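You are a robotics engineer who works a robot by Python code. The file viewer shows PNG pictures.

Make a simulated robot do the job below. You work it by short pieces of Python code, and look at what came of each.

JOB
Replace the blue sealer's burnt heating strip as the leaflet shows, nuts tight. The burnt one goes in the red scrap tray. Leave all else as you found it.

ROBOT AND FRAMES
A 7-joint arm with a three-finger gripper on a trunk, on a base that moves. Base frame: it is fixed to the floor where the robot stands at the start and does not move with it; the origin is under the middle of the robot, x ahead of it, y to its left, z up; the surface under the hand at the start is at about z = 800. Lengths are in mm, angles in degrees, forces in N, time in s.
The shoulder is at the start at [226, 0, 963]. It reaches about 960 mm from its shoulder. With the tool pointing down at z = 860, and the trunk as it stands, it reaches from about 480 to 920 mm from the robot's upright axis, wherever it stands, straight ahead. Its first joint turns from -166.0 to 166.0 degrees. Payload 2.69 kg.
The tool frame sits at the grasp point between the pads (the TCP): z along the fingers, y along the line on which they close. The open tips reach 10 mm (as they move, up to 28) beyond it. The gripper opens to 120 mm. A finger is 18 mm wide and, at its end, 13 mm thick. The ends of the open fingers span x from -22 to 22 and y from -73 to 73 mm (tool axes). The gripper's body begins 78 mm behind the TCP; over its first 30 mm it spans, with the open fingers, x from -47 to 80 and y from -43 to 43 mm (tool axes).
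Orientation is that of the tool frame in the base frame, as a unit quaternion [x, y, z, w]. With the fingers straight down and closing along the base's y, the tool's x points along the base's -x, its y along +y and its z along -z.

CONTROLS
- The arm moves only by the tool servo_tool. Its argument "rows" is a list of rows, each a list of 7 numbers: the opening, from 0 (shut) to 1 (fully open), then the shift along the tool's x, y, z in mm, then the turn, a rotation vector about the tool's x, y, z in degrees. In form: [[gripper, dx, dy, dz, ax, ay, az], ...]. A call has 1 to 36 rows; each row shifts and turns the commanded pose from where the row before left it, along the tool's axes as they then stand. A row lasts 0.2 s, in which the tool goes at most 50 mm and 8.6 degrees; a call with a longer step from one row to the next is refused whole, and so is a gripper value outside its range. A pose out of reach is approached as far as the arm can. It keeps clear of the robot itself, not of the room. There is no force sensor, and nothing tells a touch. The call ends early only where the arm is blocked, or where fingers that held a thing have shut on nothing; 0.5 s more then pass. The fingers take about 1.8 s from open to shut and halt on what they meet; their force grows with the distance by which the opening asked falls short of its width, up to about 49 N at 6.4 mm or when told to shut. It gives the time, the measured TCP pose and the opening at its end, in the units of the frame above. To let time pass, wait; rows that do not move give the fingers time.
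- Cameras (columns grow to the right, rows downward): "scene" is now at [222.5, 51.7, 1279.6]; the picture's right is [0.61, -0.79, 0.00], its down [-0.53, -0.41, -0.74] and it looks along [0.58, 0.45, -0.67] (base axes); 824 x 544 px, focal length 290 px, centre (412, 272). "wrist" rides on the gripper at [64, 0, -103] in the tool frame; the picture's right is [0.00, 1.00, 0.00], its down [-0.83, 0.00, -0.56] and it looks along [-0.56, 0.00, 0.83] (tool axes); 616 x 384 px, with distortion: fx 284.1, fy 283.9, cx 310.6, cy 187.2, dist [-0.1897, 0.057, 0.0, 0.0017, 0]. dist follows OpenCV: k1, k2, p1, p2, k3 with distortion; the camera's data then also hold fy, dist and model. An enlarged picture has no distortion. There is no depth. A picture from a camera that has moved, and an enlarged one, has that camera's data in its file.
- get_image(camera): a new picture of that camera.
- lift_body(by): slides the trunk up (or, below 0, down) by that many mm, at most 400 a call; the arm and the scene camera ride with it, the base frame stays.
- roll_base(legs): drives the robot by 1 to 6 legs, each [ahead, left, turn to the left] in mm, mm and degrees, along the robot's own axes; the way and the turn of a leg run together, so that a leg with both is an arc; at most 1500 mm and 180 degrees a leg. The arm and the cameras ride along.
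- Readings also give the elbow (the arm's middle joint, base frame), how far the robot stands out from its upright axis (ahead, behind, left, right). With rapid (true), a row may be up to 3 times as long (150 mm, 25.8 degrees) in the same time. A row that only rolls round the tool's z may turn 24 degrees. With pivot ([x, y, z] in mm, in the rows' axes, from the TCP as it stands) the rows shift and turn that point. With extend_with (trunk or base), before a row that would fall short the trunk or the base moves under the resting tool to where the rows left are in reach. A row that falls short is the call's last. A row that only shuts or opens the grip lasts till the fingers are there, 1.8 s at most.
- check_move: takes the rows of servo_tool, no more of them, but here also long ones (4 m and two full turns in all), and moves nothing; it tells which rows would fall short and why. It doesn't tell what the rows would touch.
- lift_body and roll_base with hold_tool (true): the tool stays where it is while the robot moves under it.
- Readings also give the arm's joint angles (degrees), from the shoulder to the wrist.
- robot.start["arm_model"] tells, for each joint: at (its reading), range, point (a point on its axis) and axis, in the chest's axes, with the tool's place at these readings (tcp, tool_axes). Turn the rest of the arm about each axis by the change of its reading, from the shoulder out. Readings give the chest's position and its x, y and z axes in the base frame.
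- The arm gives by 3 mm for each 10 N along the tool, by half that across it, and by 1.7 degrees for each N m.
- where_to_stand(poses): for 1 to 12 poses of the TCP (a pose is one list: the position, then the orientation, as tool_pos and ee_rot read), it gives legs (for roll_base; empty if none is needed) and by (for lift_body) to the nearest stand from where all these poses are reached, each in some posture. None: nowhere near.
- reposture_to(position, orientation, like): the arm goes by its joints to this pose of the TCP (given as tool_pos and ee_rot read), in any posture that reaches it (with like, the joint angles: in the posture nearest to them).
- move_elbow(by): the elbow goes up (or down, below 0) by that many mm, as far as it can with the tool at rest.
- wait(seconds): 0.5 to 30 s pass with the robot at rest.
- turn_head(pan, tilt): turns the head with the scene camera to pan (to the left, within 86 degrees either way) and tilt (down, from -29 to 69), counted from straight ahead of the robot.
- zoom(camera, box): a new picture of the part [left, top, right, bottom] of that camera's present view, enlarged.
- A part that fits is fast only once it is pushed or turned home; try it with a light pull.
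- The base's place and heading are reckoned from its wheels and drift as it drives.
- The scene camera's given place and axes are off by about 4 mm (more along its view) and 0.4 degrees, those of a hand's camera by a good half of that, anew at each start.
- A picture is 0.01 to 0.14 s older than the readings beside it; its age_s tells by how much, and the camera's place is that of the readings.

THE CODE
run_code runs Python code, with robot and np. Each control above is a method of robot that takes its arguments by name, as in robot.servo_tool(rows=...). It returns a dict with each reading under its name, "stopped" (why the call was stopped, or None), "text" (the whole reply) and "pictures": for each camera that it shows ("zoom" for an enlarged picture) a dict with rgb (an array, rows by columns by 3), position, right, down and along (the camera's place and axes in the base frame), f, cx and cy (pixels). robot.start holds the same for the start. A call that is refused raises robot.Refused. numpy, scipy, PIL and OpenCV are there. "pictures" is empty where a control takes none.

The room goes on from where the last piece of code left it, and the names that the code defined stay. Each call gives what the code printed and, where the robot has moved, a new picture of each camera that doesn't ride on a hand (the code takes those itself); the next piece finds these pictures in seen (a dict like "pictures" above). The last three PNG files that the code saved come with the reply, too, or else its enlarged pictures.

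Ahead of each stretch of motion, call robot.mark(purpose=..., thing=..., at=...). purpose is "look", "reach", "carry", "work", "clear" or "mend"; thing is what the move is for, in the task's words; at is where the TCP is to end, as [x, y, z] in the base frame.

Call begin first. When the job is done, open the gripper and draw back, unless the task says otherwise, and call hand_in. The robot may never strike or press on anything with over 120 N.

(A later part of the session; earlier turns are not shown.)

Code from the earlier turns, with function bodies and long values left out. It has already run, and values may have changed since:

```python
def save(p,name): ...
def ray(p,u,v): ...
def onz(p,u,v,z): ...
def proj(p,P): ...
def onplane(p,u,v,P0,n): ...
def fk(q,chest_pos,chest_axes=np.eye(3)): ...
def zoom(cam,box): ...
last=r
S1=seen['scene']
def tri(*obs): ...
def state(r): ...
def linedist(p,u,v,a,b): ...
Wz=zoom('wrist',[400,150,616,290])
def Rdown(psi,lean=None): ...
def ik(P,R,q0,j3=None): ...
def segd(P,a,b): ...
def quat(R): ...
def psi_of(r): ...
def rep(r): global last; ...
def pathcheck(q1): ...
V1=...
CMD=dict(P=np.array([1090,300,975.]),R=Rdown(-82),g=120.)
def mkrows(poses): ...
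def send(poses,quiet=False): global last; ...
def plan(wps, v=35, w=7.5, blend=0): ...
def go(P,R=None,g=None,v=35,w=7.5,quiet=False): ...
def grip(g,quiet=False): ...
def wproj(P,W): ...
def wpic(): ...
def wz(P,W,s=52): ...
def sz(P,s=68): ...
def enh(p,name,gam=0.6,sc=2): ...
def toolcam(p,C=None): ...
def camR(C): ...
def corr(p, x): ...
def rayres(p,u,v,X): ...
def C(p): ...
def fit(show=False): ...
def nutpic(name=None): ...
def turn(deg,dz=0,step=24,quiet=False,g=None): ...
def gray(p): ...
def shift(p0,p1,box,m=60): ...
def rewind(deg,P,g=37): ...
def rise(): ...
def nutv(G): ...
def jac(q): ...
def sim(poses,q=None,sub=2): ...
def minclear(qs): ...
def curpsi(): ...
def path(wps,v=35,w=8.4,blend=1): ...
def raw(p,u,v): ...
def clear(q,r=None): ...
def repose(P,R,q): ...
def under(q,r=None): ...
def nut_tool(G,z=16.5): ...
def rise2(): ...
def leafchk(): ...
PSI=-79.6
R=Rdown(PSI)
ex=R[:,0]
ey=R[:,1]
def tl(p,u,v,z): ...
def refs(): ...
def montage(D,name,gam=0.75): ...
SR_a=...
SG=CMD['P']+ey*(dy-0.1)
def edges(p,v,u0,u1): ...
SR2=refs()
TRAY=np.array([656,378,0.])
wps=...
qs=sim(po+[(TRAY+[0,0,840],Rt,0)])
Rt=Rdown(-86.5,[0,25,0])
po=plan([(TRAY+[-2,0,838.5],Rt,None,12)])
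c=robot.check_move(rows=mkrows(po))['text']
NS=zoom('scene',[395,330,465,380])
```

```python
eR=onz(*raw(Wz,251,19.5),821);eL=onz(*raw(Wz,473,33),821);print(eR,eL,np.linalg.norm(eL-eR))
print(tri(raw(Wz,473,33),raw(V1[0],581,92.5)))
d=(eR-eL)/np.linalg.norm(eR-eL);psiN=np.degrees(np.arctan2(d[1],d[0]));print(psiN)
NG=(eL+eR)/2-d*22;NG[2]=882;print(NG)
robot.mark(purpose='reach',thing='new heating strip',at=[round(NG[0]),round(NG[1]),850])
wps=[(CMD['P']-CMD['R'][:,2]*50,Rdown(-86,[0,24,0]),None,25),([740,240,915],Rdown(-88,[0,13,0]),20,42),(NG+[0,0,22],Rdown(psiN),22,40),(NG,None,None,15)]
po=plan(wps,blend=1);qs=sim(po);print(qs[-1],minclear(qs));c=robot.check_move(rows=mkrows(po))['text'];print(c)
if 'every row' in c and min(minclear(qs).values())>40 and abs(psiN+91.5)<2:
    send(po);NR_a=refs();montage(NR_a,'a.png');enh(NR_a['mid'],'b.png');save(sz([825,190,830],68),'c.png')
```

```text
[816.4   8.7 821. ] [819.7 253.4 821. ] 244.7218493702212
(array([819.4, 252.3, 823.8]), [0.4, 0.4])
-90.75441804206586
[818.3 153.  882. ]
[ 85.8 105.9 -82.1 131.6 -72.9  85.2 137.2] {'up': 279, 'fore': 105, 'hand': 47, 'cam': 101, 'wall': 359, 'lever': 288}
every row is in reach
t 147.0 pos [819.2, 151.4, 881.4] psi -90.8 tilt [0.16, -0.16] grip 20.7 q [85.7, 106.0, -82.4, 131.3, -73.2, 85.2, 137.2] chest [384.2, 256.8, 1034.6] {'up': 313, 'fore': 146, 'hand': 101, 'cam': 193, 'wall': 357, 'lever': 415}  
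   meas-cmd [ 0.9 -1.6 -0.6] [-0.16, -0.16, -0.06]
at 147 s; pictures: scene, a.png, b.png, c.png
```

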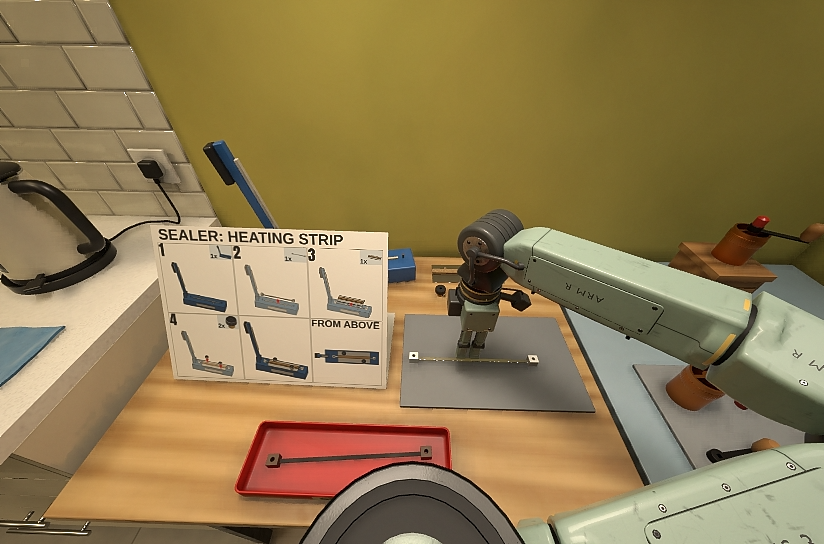

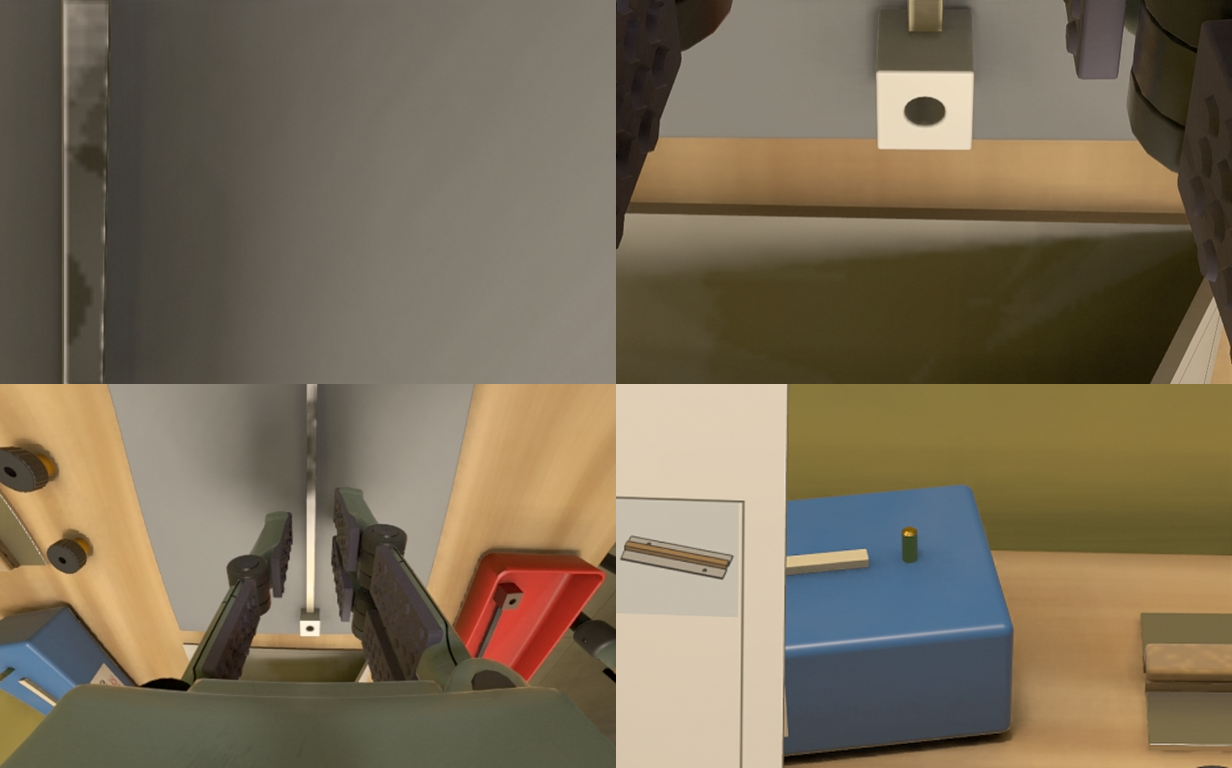

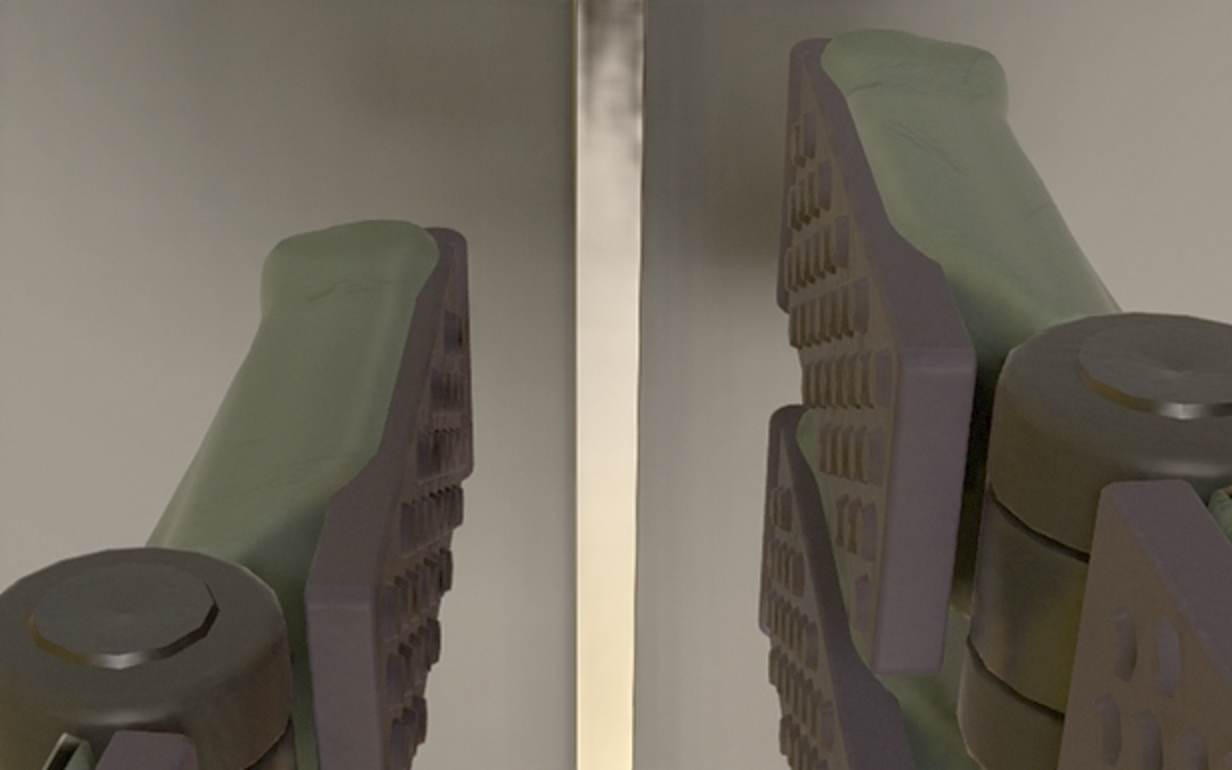

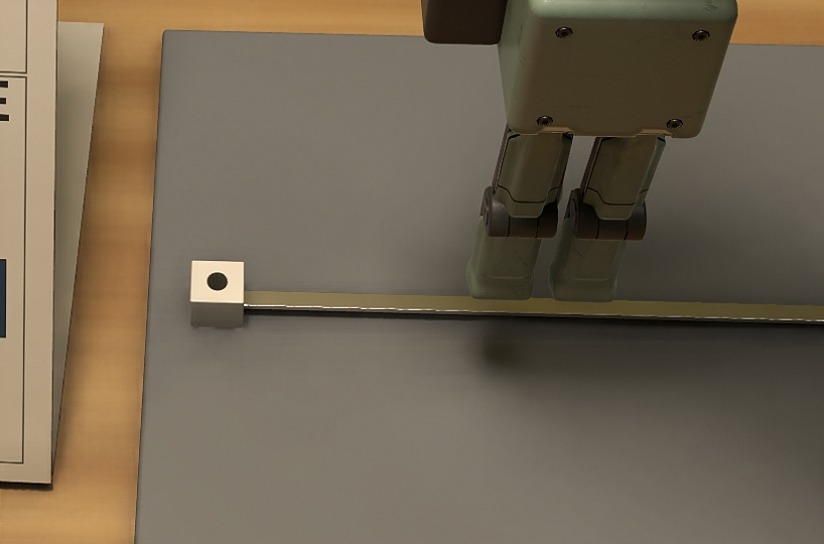

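```python
with np.printoptions(precision=2):
    for z in (58.5,60.5,62.5): print(tl(NR_a['far'],924.5-616,111,z),tl(NR_a['far'],973.5-616,72,z)[1]-tl(NR_a['far'],877-616,72,z)[1])
    print('old',tl(SR_a['far'],924-616,151,45.5),tl(SR_a['far'],975.5-616,110,45.5)[1]-tl(SR_a['far'],873.5-616,110,45.5)[1])
Rn=CMD['R'];NG=CMD['P']+Rn[:,1]*(-0.8)+Rn[:,0]*(tl(NR_a['far'],924.5-616,111,60.5)[0]+99.6);NG[2]=836.5
send(plan([(NG+[0,0,9],None,17,20),(NG,None,16,9)]))
NR_b=refs();montage(NR_b,'a.png');enh(NR_b['mid'],'b.png');save(sz([825,160,820],45),'c.png')
```

```text
[-103.98   -1.01   58.5 ] 15.850774984598239
[-106.02   -1.02   60.5 ] 16.042385369424125
[-108.06   -1.03   62.5 ] 16.23399575425001
old [-99.59  -1.    45.5 ] 15.770974482910397
t 148.1 pos [819.7, 158.1, 836.4] psi -90.8 tilt [0.16, -0.16] grip 15.2 q [83.7, 102.9, -89.0, 132.9, -79.9, 82.1, 139.8] chest [384.1, 256.8, 1035.1] {'up': 313, 'fore': 127, 'hand': 94, 'cam': 183, 'wall': 356, 'lever': 408}  
   meas-cmd [ 0.5 -1.3 -0.1] [-0.16, -0.16, -0.06]
at 148 s; pictures: scene, a.png, b.png, c.png
```

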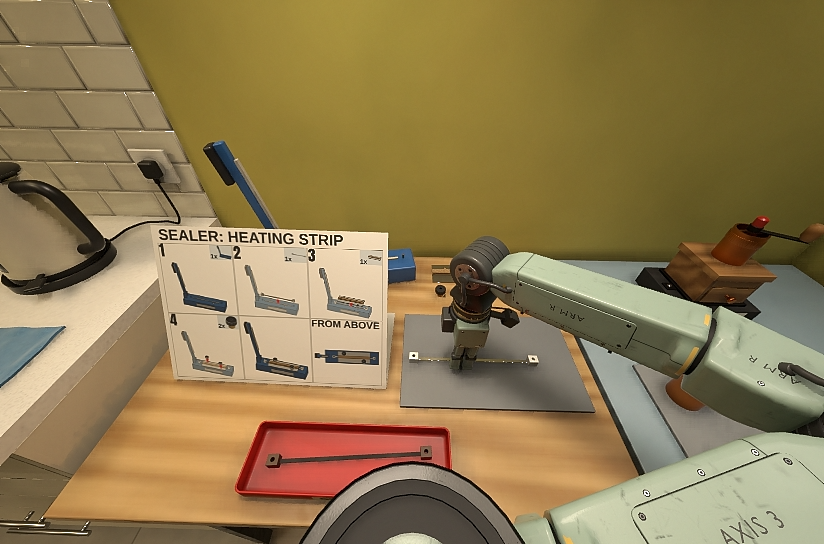

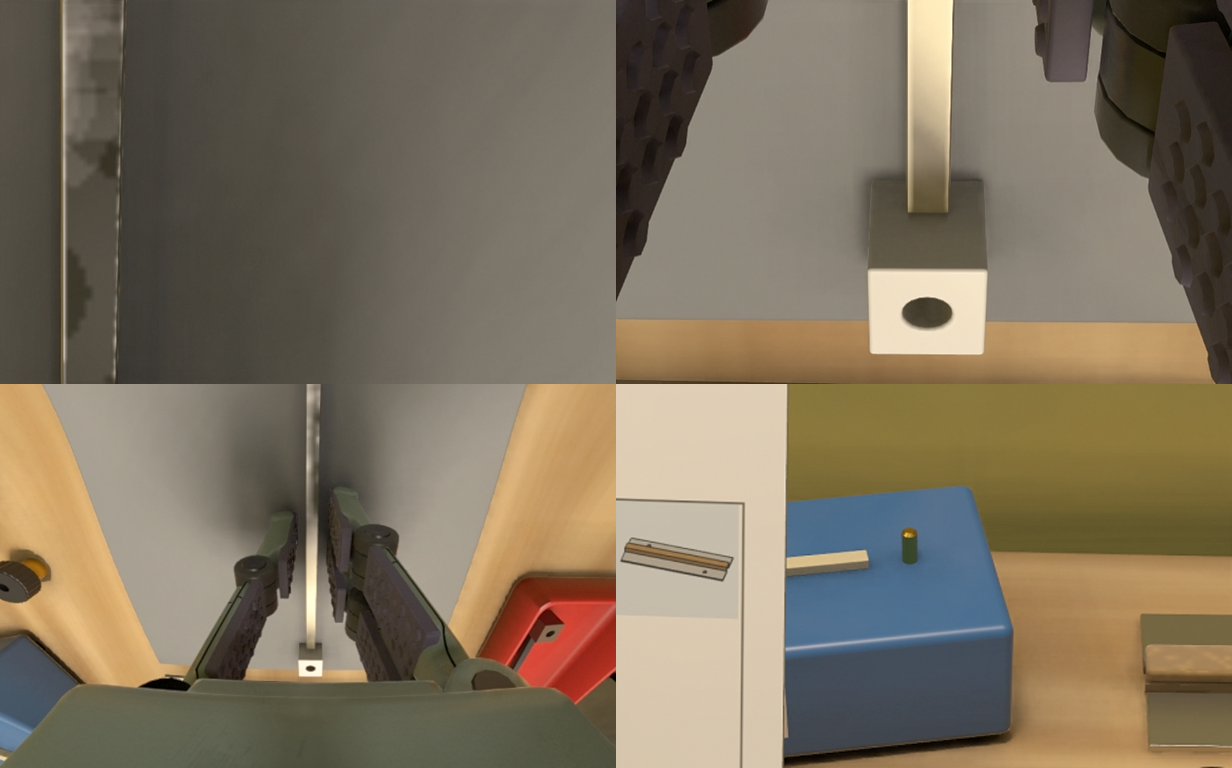

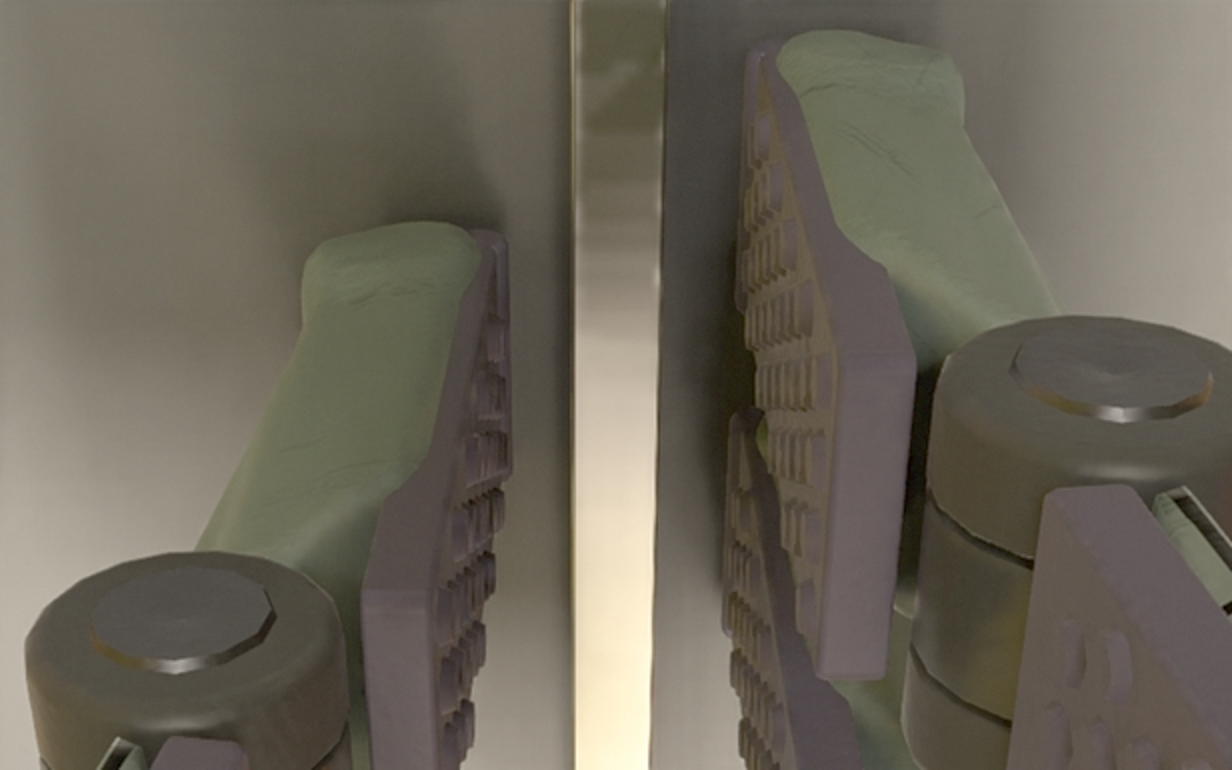

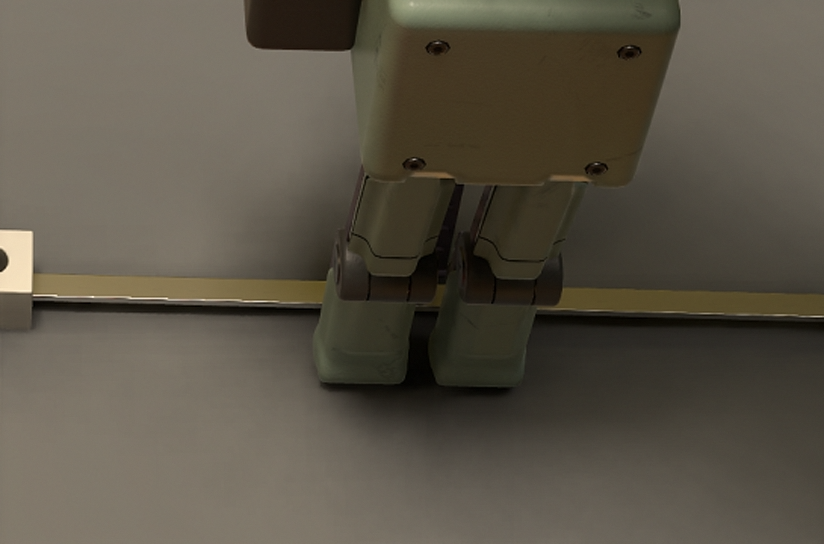

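```python
NG=NG+Rn[:,1]*(-0.3)+[0,0,-1.3]
send([(NG,Rn,12.2),(NG,Rn,1.5)])
NR0=refs();montage(NR0,'a.png')
robot.mark(purpose='carry',thing='new heating strip',at=[1074,425.8,883])
go(NG+[0,0,30],v=12)
NR1=refs();montage(NR1,'b.png');save(zoom('scene',[395,300,560,400]),'c.png')
```

```text
t 149.1 pos [820.1, 158.2, 836.3] psi -90.8 tilt [0.24, -0.24] grip 6.1 q [83.7, 102.9, -89.1, 132.9, -80.0, 82.0, 139.8] chest [384.1, 256.8, 1035.1] {'up': 313, 'fore': 127, 'hand': 94, 'cam': 183, 'wall': 356, 'lever': 408}  
   meas-cmd [ 0.6 -1.2  1.1] [-0.24, -0.24, -0.06]
t 150.1 pos [819.4, 159.4, 865.2] psi -90.8 tilt [0.24, -0.24] grip 6.1 q [84.4, 104.9, -84.6, 132.3, -75.5, 84.0, 139.1] chest [384.1, 256.8, 1035.1] {'up': 313, 'fore': 135, 'hand': 93, 'cam': 184, 'wall': 357, 'lever': 408}  
   meas-cmd [-0.1 -0.   0. ] [-0.24, -0.24, -0.06]
at 150 s; pictures: scene, a.png, b.png, c.png
```

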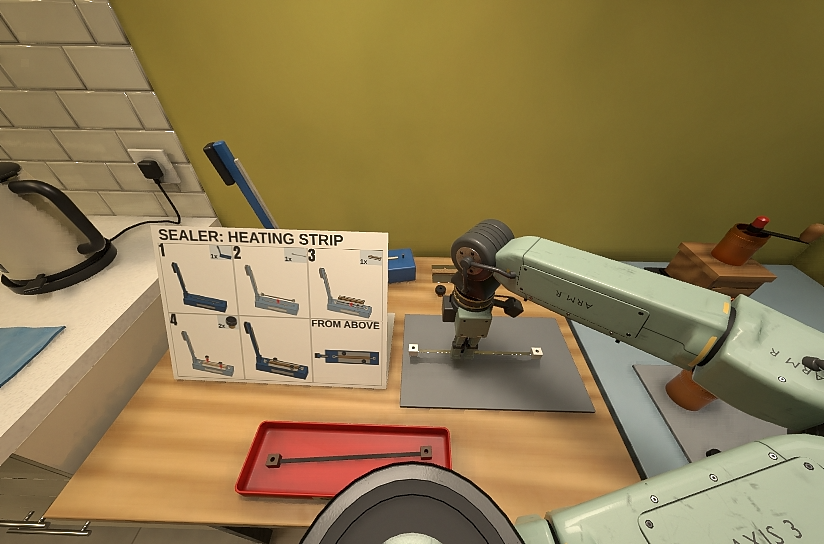

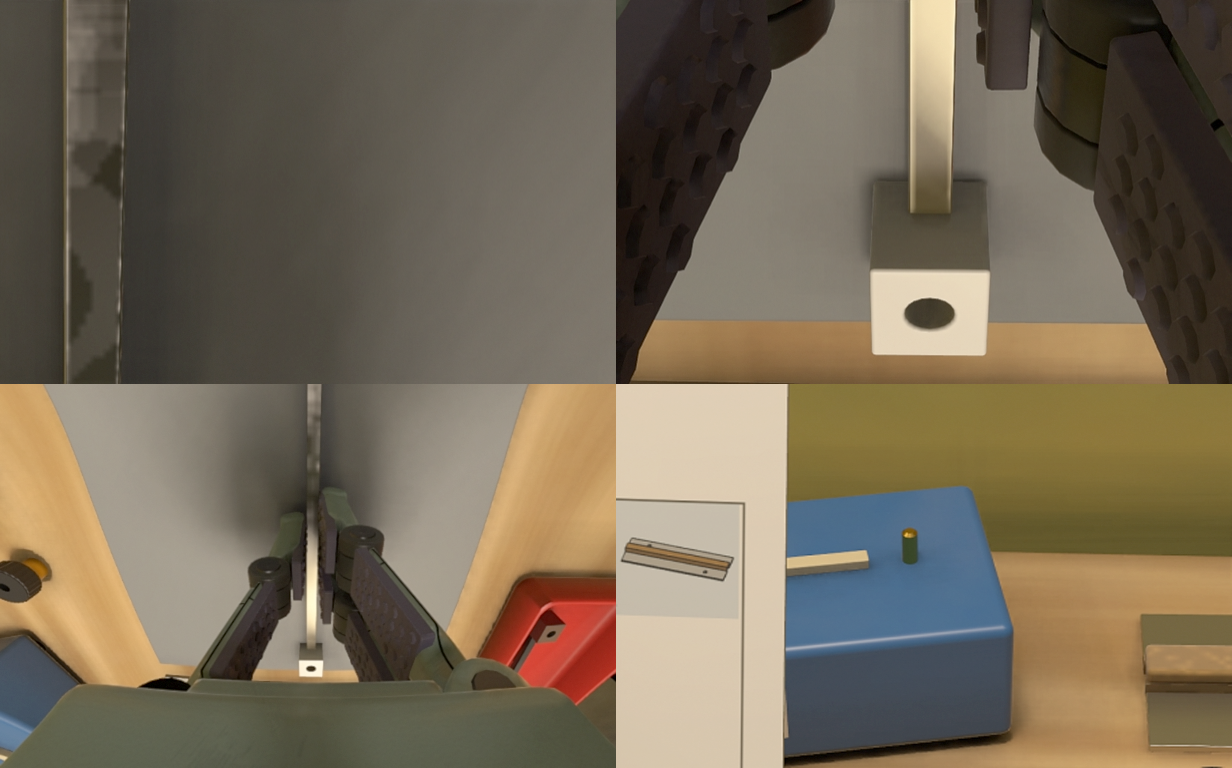

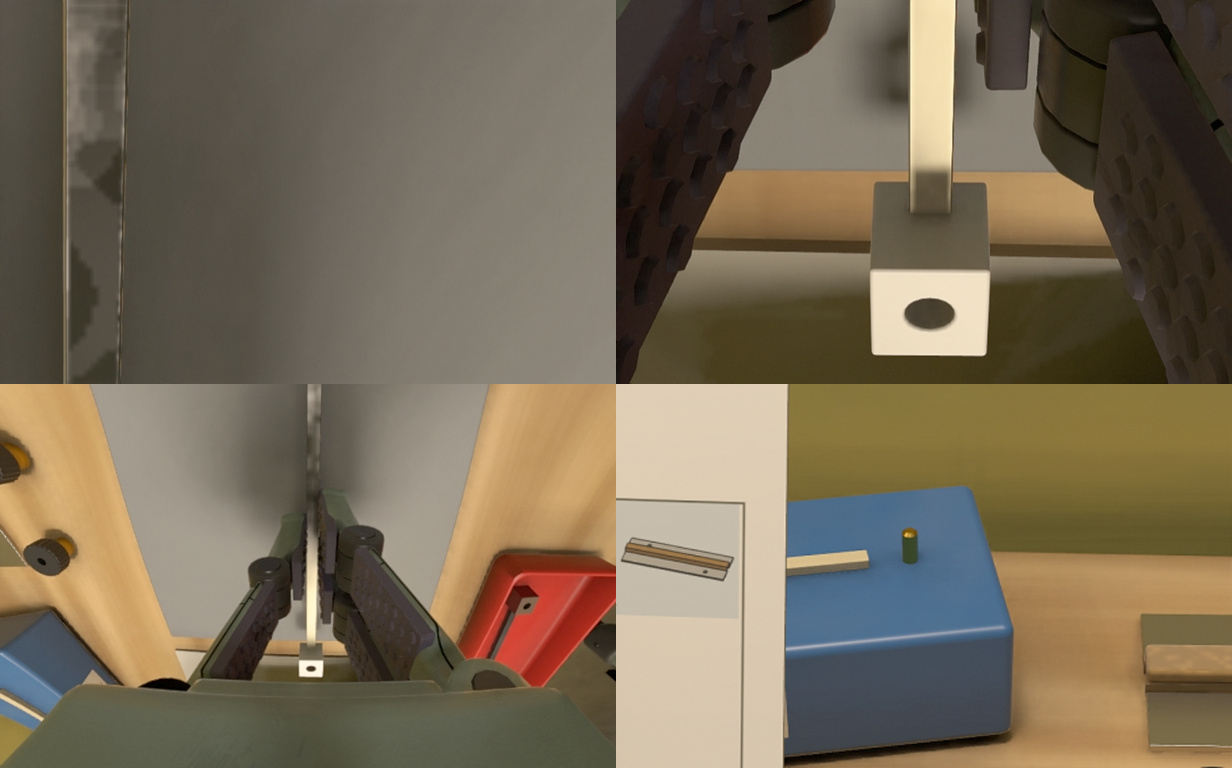

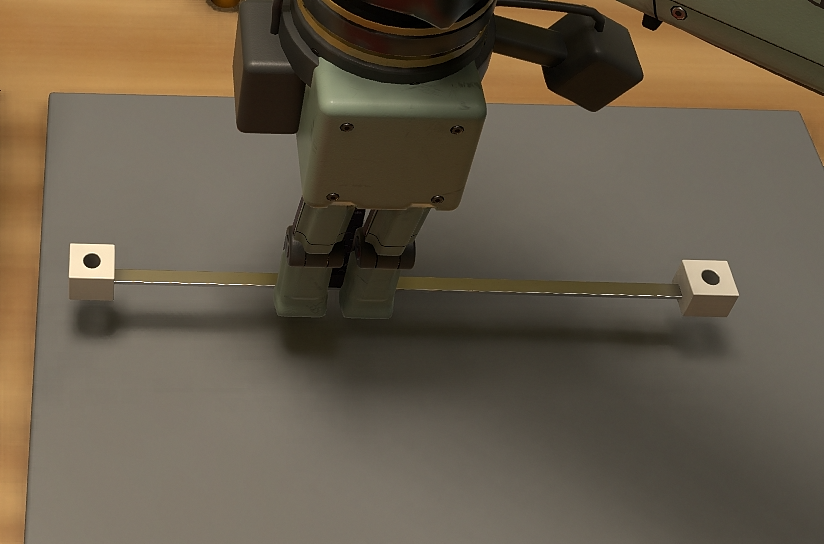

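```python
SN=SG-ex*1.2
po=path([([860,135,915],-90,None,35),([1030,130,942],-88,None,45),([1080,190,945],-86,None,45),(SN+[0,0,55]+ex*20,PSI,None,42),(SN+[0,0,30],PSI,None,18)])
qs=sim(po+[(SN,R,0)]);print(len(po),qs[-1],minclear(qs[:-1]),clear(qs[-1]),under(qs[-1]))
if min(minclear(qs[:-1]).values())>25:
    send(po);NR2=refs();montage(NR2,'a.png');montage(SR2,'b.png');save(NR2['sc'],'c.png')
    q=sim([(SN,R,0)])[-1];print(clear(q),under(q))
```

```text
16 [ 21.3 102.9 -94.2  73.5 -76.5  89.7 131.6] {'up': 127, 'fore': 33, 'hand': 90, 'cam': 129, 'wall': 97, 'lever': 89} {'up': 123, 'fore': 13, 'hand': 90, 'cam': 134, 'wall': 103, 'lever': 86} 28
t 153.8 pos [1073.2, 428.6, 912.9] psi -79.6 tilt [0.01, -0.16] grip 6.1 q [20.5, 105.1, -92.8, 71.5, -74.9, 92.3, 130.9] chest [384.1, 256.8, 1034.6] {'up': 124, 'fore': 33, 'hand': 91, 'cam': 129, 'wall': 102, 'lever': 88}  
   meas-cmd [-0.5  1.6 -0.6] [-0.16, -0.01, -0.01]
{'up': 123, 'fore': 13, 'hand': 90, 'cam': 134, 'wall': 103, 'lever': 86} 28
at 154 s; pictures: scene, a.png, b.png, c.png
```

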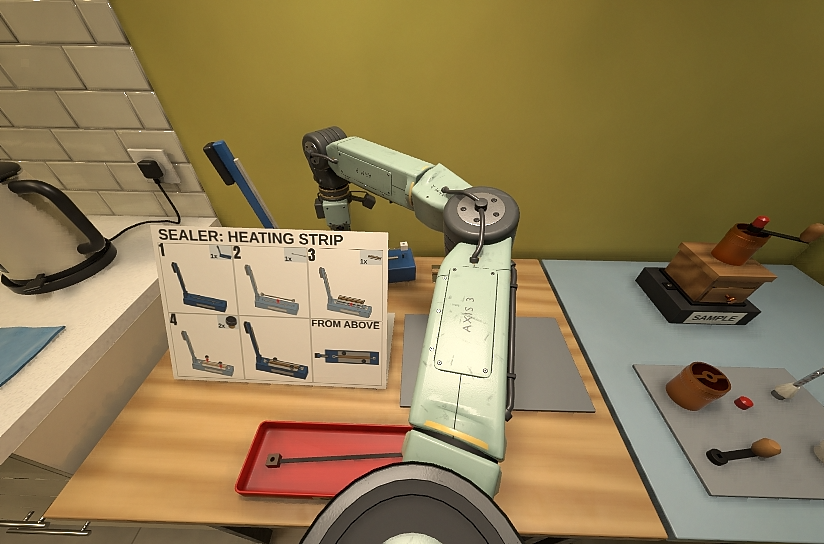

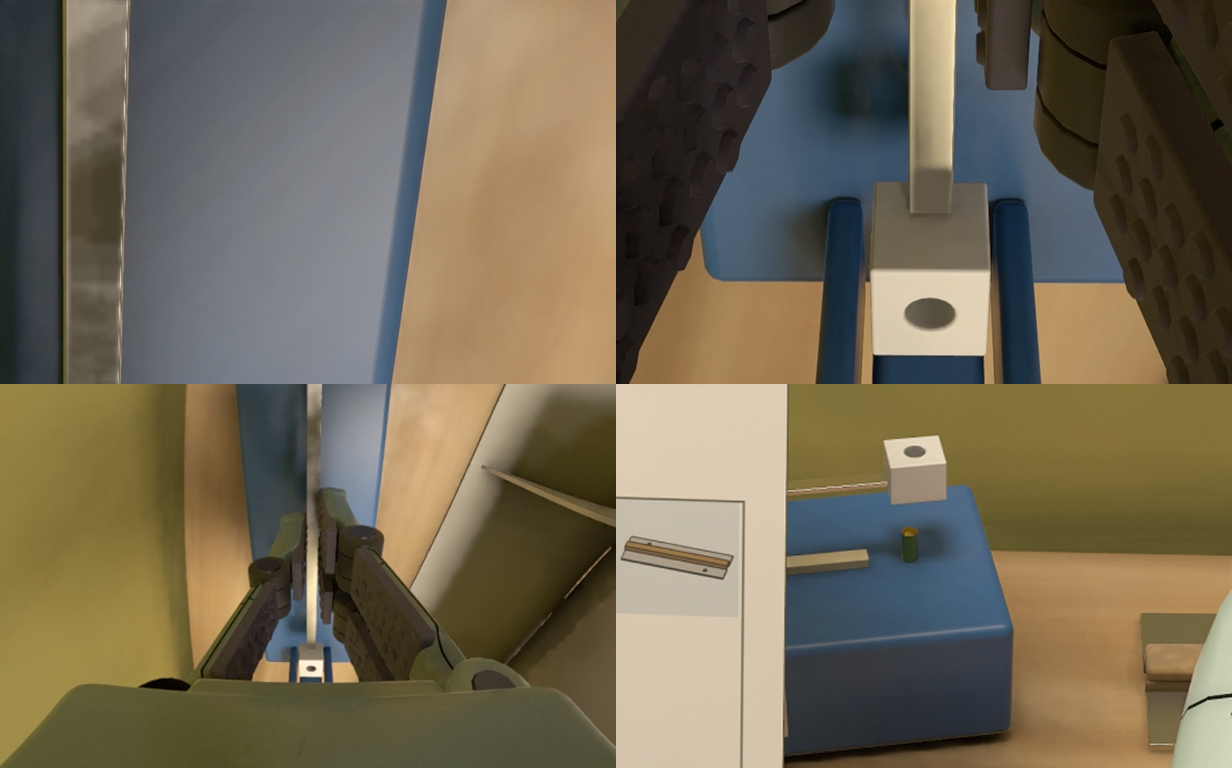

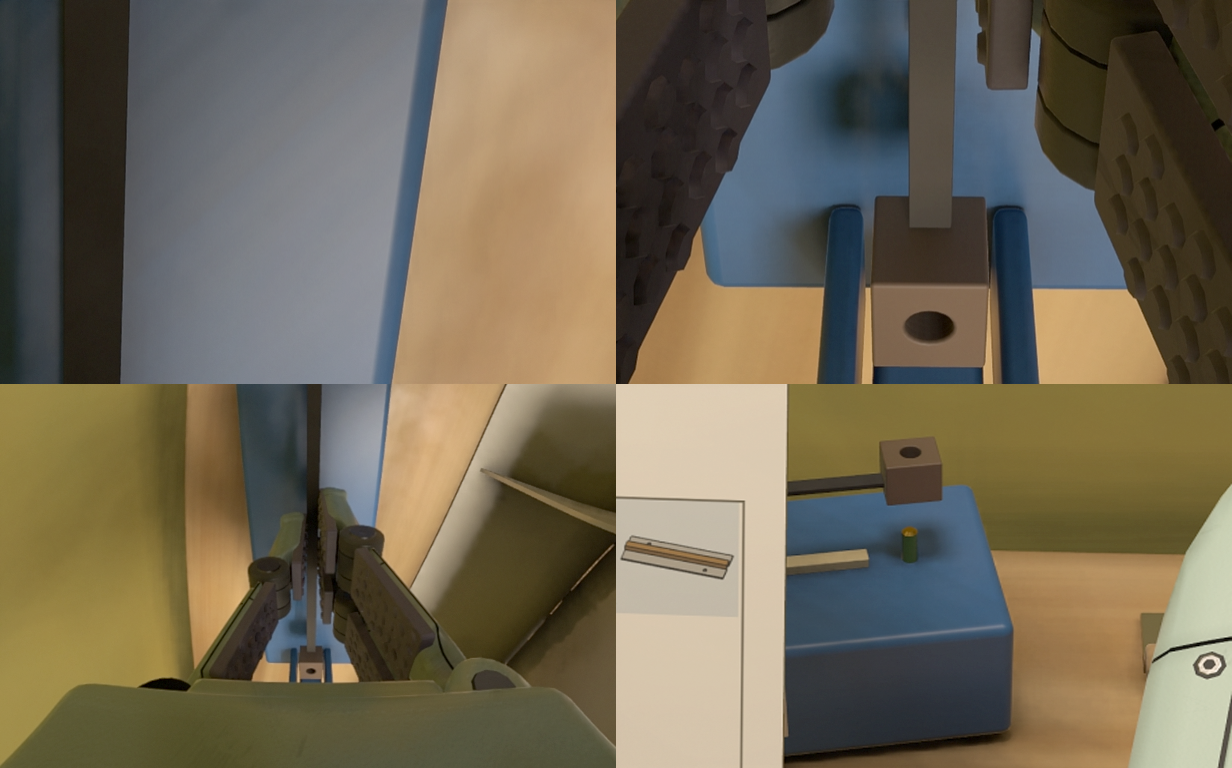

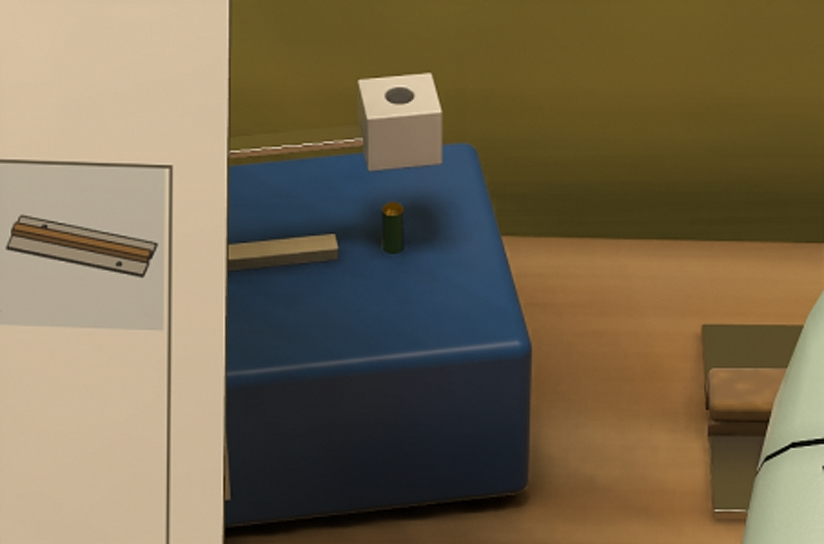

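```python
SN=SN-ex*1.6
go(SN+[0,0,15.5],v=8)
NR3=refs();montage(NR3,'a.png');enh(NR3['sc'],'c.png',0.8,2)
```

```text
t 154.5 pos [1071.3, 428.2, 896.8] psi -79.6 tilt [0.01, -0.16] grip 6.1 q [20.8, 104.0, -93.5, 72.6, -75.7, 91.0, 131.5] chest [384.2, 256.8, 1034.6] {'up': 123, 'fore': 22, 'hand': 90, 'cam': 130, 'wall': 103, 'lever': 85}  
   meas-cmd [-2.1 -0.4 -2.2] [-0.16, -0.01, -0.01]
at 155 s; pictures: scene, a.png, c.png
```

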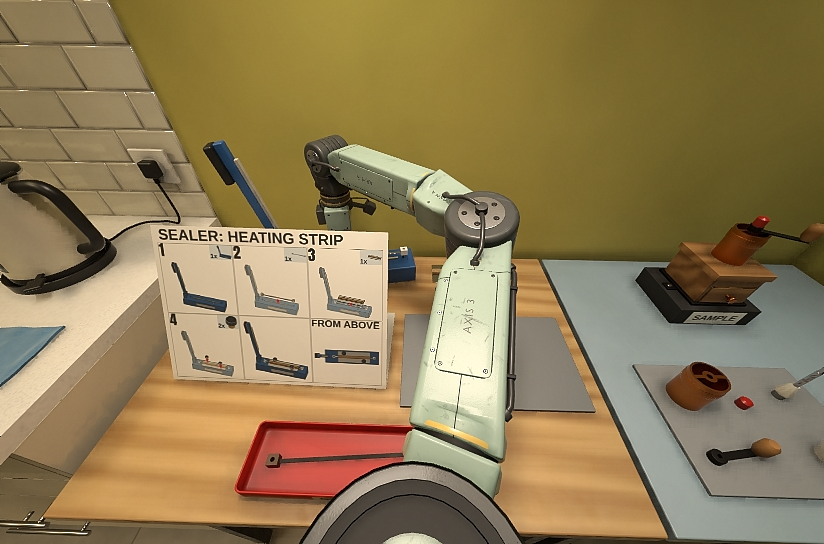

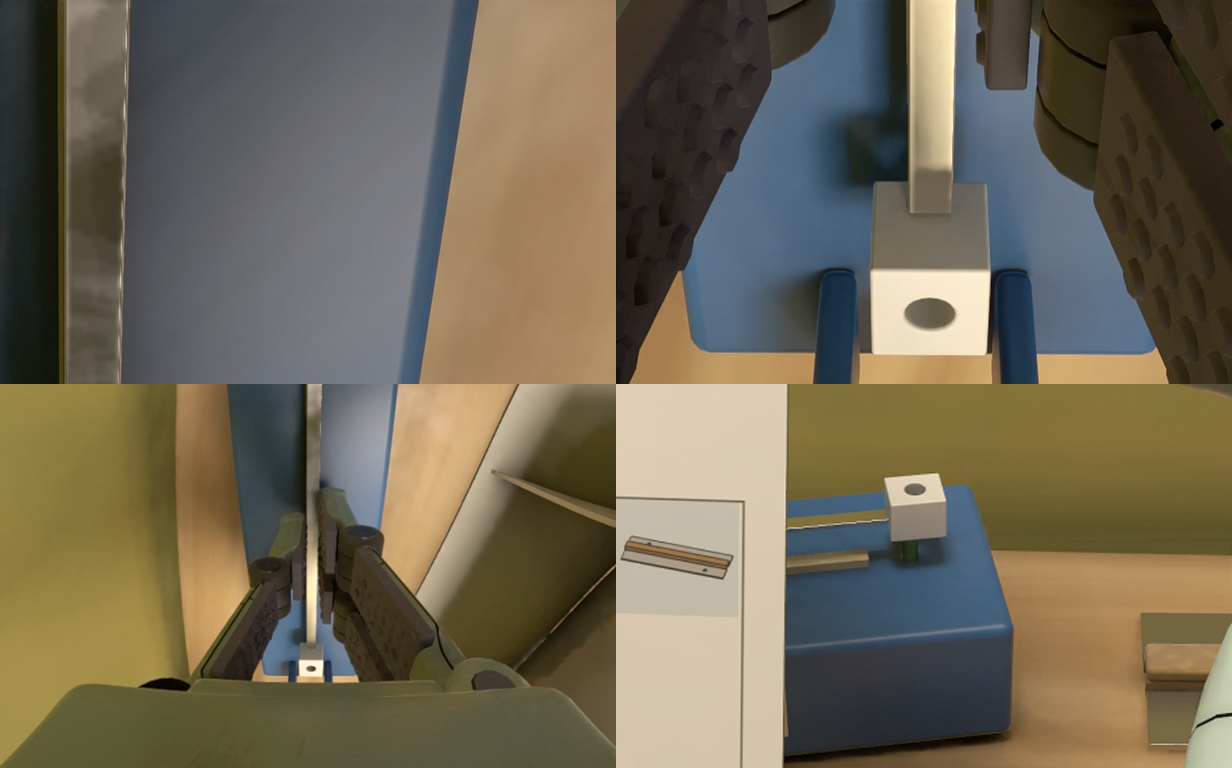

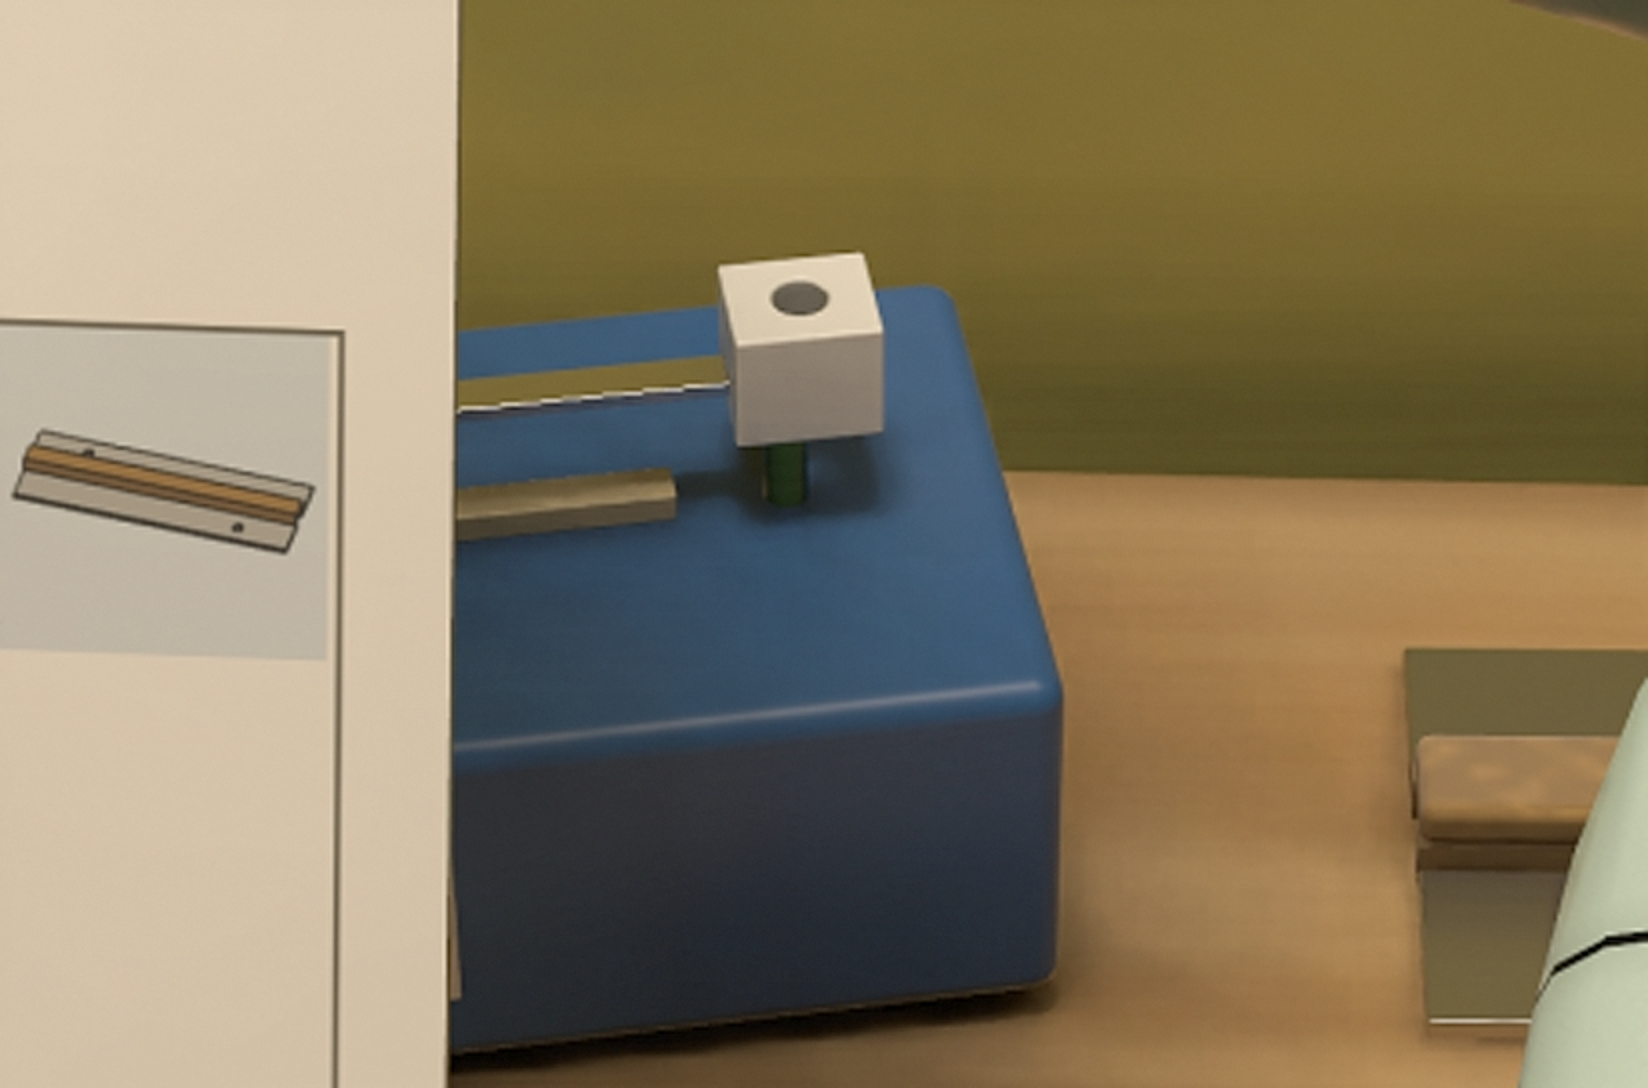

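```python
SN=SN-ex*1.7-ey*0.5
go(SN+[0,0,15])
NR4=refs();montage(NR4,'a.png');enh(NR4['sc'],'c.png',0.8,2)
print(shift(NR3['sc'],NR4['sc'],(362,128,440,215),25),shift(NR3['sc'],NR4['sc'],(440,300,540,500),10),shift(NR3['far'],NR4['far'],(380,255,430,350),20))
```

```text
t 155.0 pos [1072.8, 431.4, 898.4] psi -79.6 tilt [0.01, -0.16] grip 6.1 q [20.6, 104.0, -93.6, 72.4, -75.6, 91.0, 131.5] chest [384.1, 256.9, 1034.6] {'up': 122, 'fore': 22, 'hand': 90, 'cam': 130, 'wall': 103, 'lever': 84}  
   meas-cmd [-0.8  1.1 -0.1] [-0.16, -0.01, -0.01]
(array([-8.1, -1.2], dtype=float32), 0.99) (array([0.1, 0.2], dtype=float32), 1.0) (array([  2.5, -10.3], dtype=float32), 0.99)
at 155 s; pictures: scene, a.png, c.png
```

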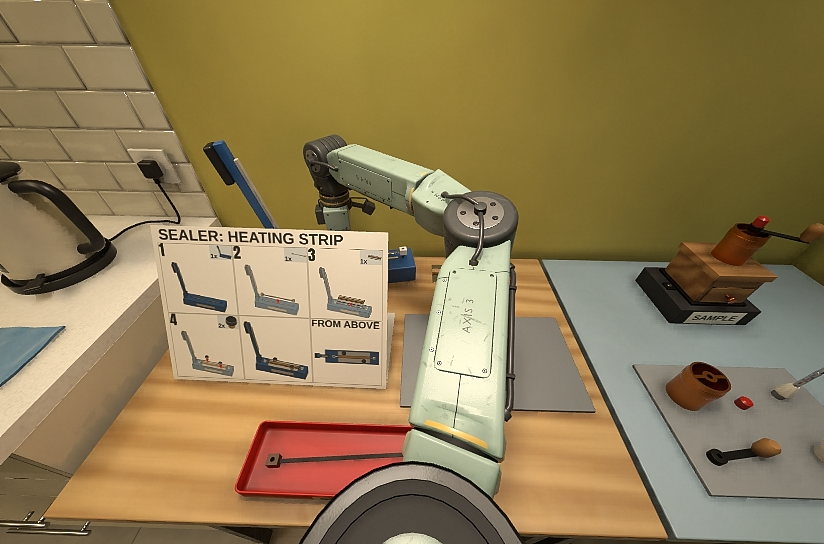

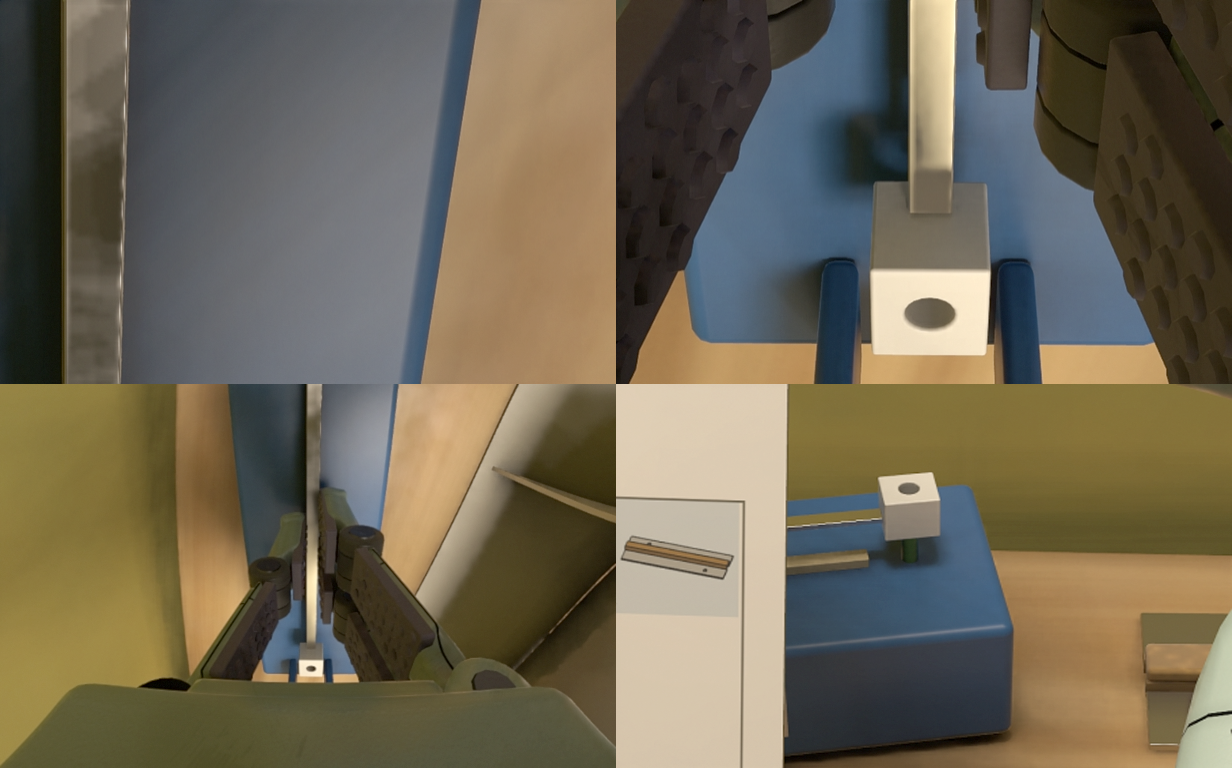

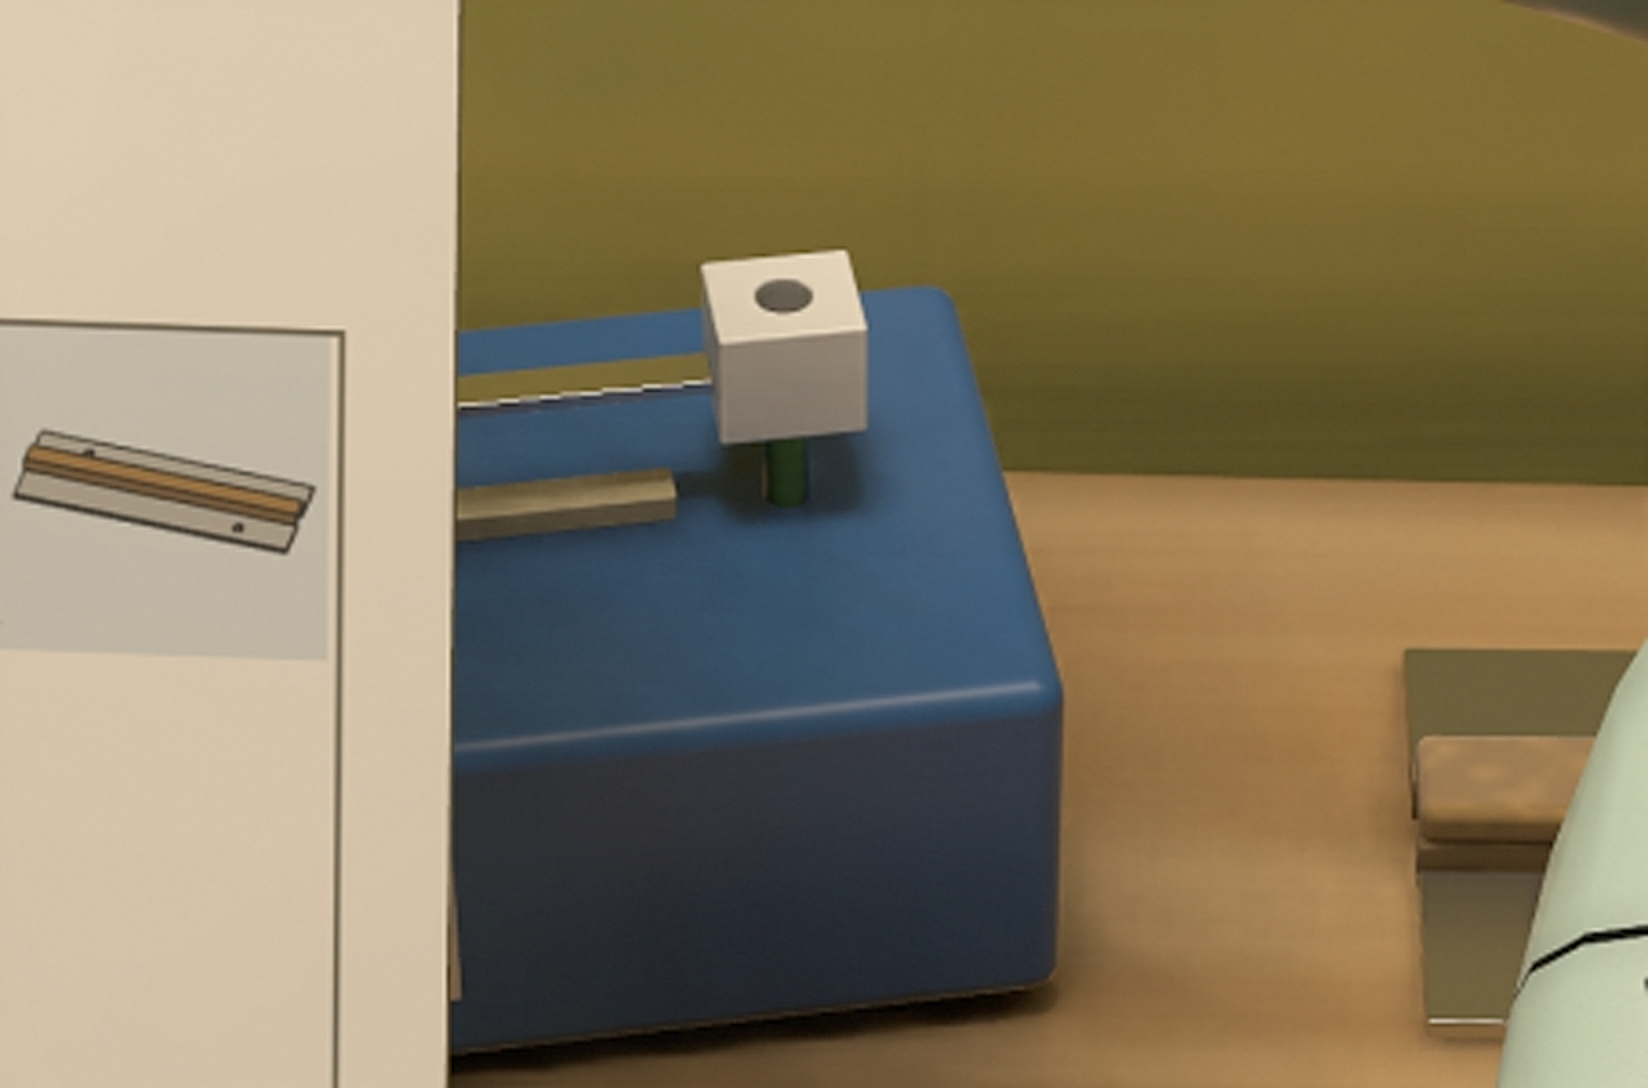

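```python
go(SN+[0,0,8],v=3.5)
NR5=refs();s,sc=shift(NR4['far'],NR5['far'],(258,262,372,352),20);s2,_=shift(NR4['sc'],NR5['sc'],(354,128,432,212),40);print(s,sc,s2)
if np.abs(s).max()<3 and s2[1]>18:
    go(SN+[0,0,0],v=4)
NR6=refs();montage(NR6,'a.png');enh(NR6['sc'],'c.png',0.8,2);print(under(np.array(last['joint angles'])));leafchk()
```

```text
t 155.8 pos [1074.3, 430.8, 890.7] psi -79.6 tilt [0.01, -0.16] grip 6.1 q [20.5, 103.5, -94.0, 72.4, -76.0, 90.4, 131.5] chest [384.2, 256.8, 1034.6] {'up': 120, 'fore': 17, 'hand': 92, 'cam': 133, 'wall': 102, 'lever': 83}  
   meas-cmd [ 0.7  0.5 -0.8] [-0.16, -0.01, -0.01]
[-0.1 -0. ] 1.0 [ 0.2 21.3]
t 156.4 pos [1073.7, 430.0, 886.1] psi -79.6 tilt [0.0, -0.0] grip 6.1 q [20.6, 103.1, -94.3, 72.7, -76.3, 89.9, 131.6] chest [384.1, 256.7, 1034.7] {'up': 120, 'fore': 14, 'hand': 92, 'cam': 134, 'wall': 102, 'lever': 83}  
   meas-cmd [ 0.1 -0.3  2.6] [0.0, 0.0, -0.01]
29
leaflet [ 0.1 -0.8] counter [ 0.2 -0.2]
at 156 s; pictures: scene, a.png, c.png
```

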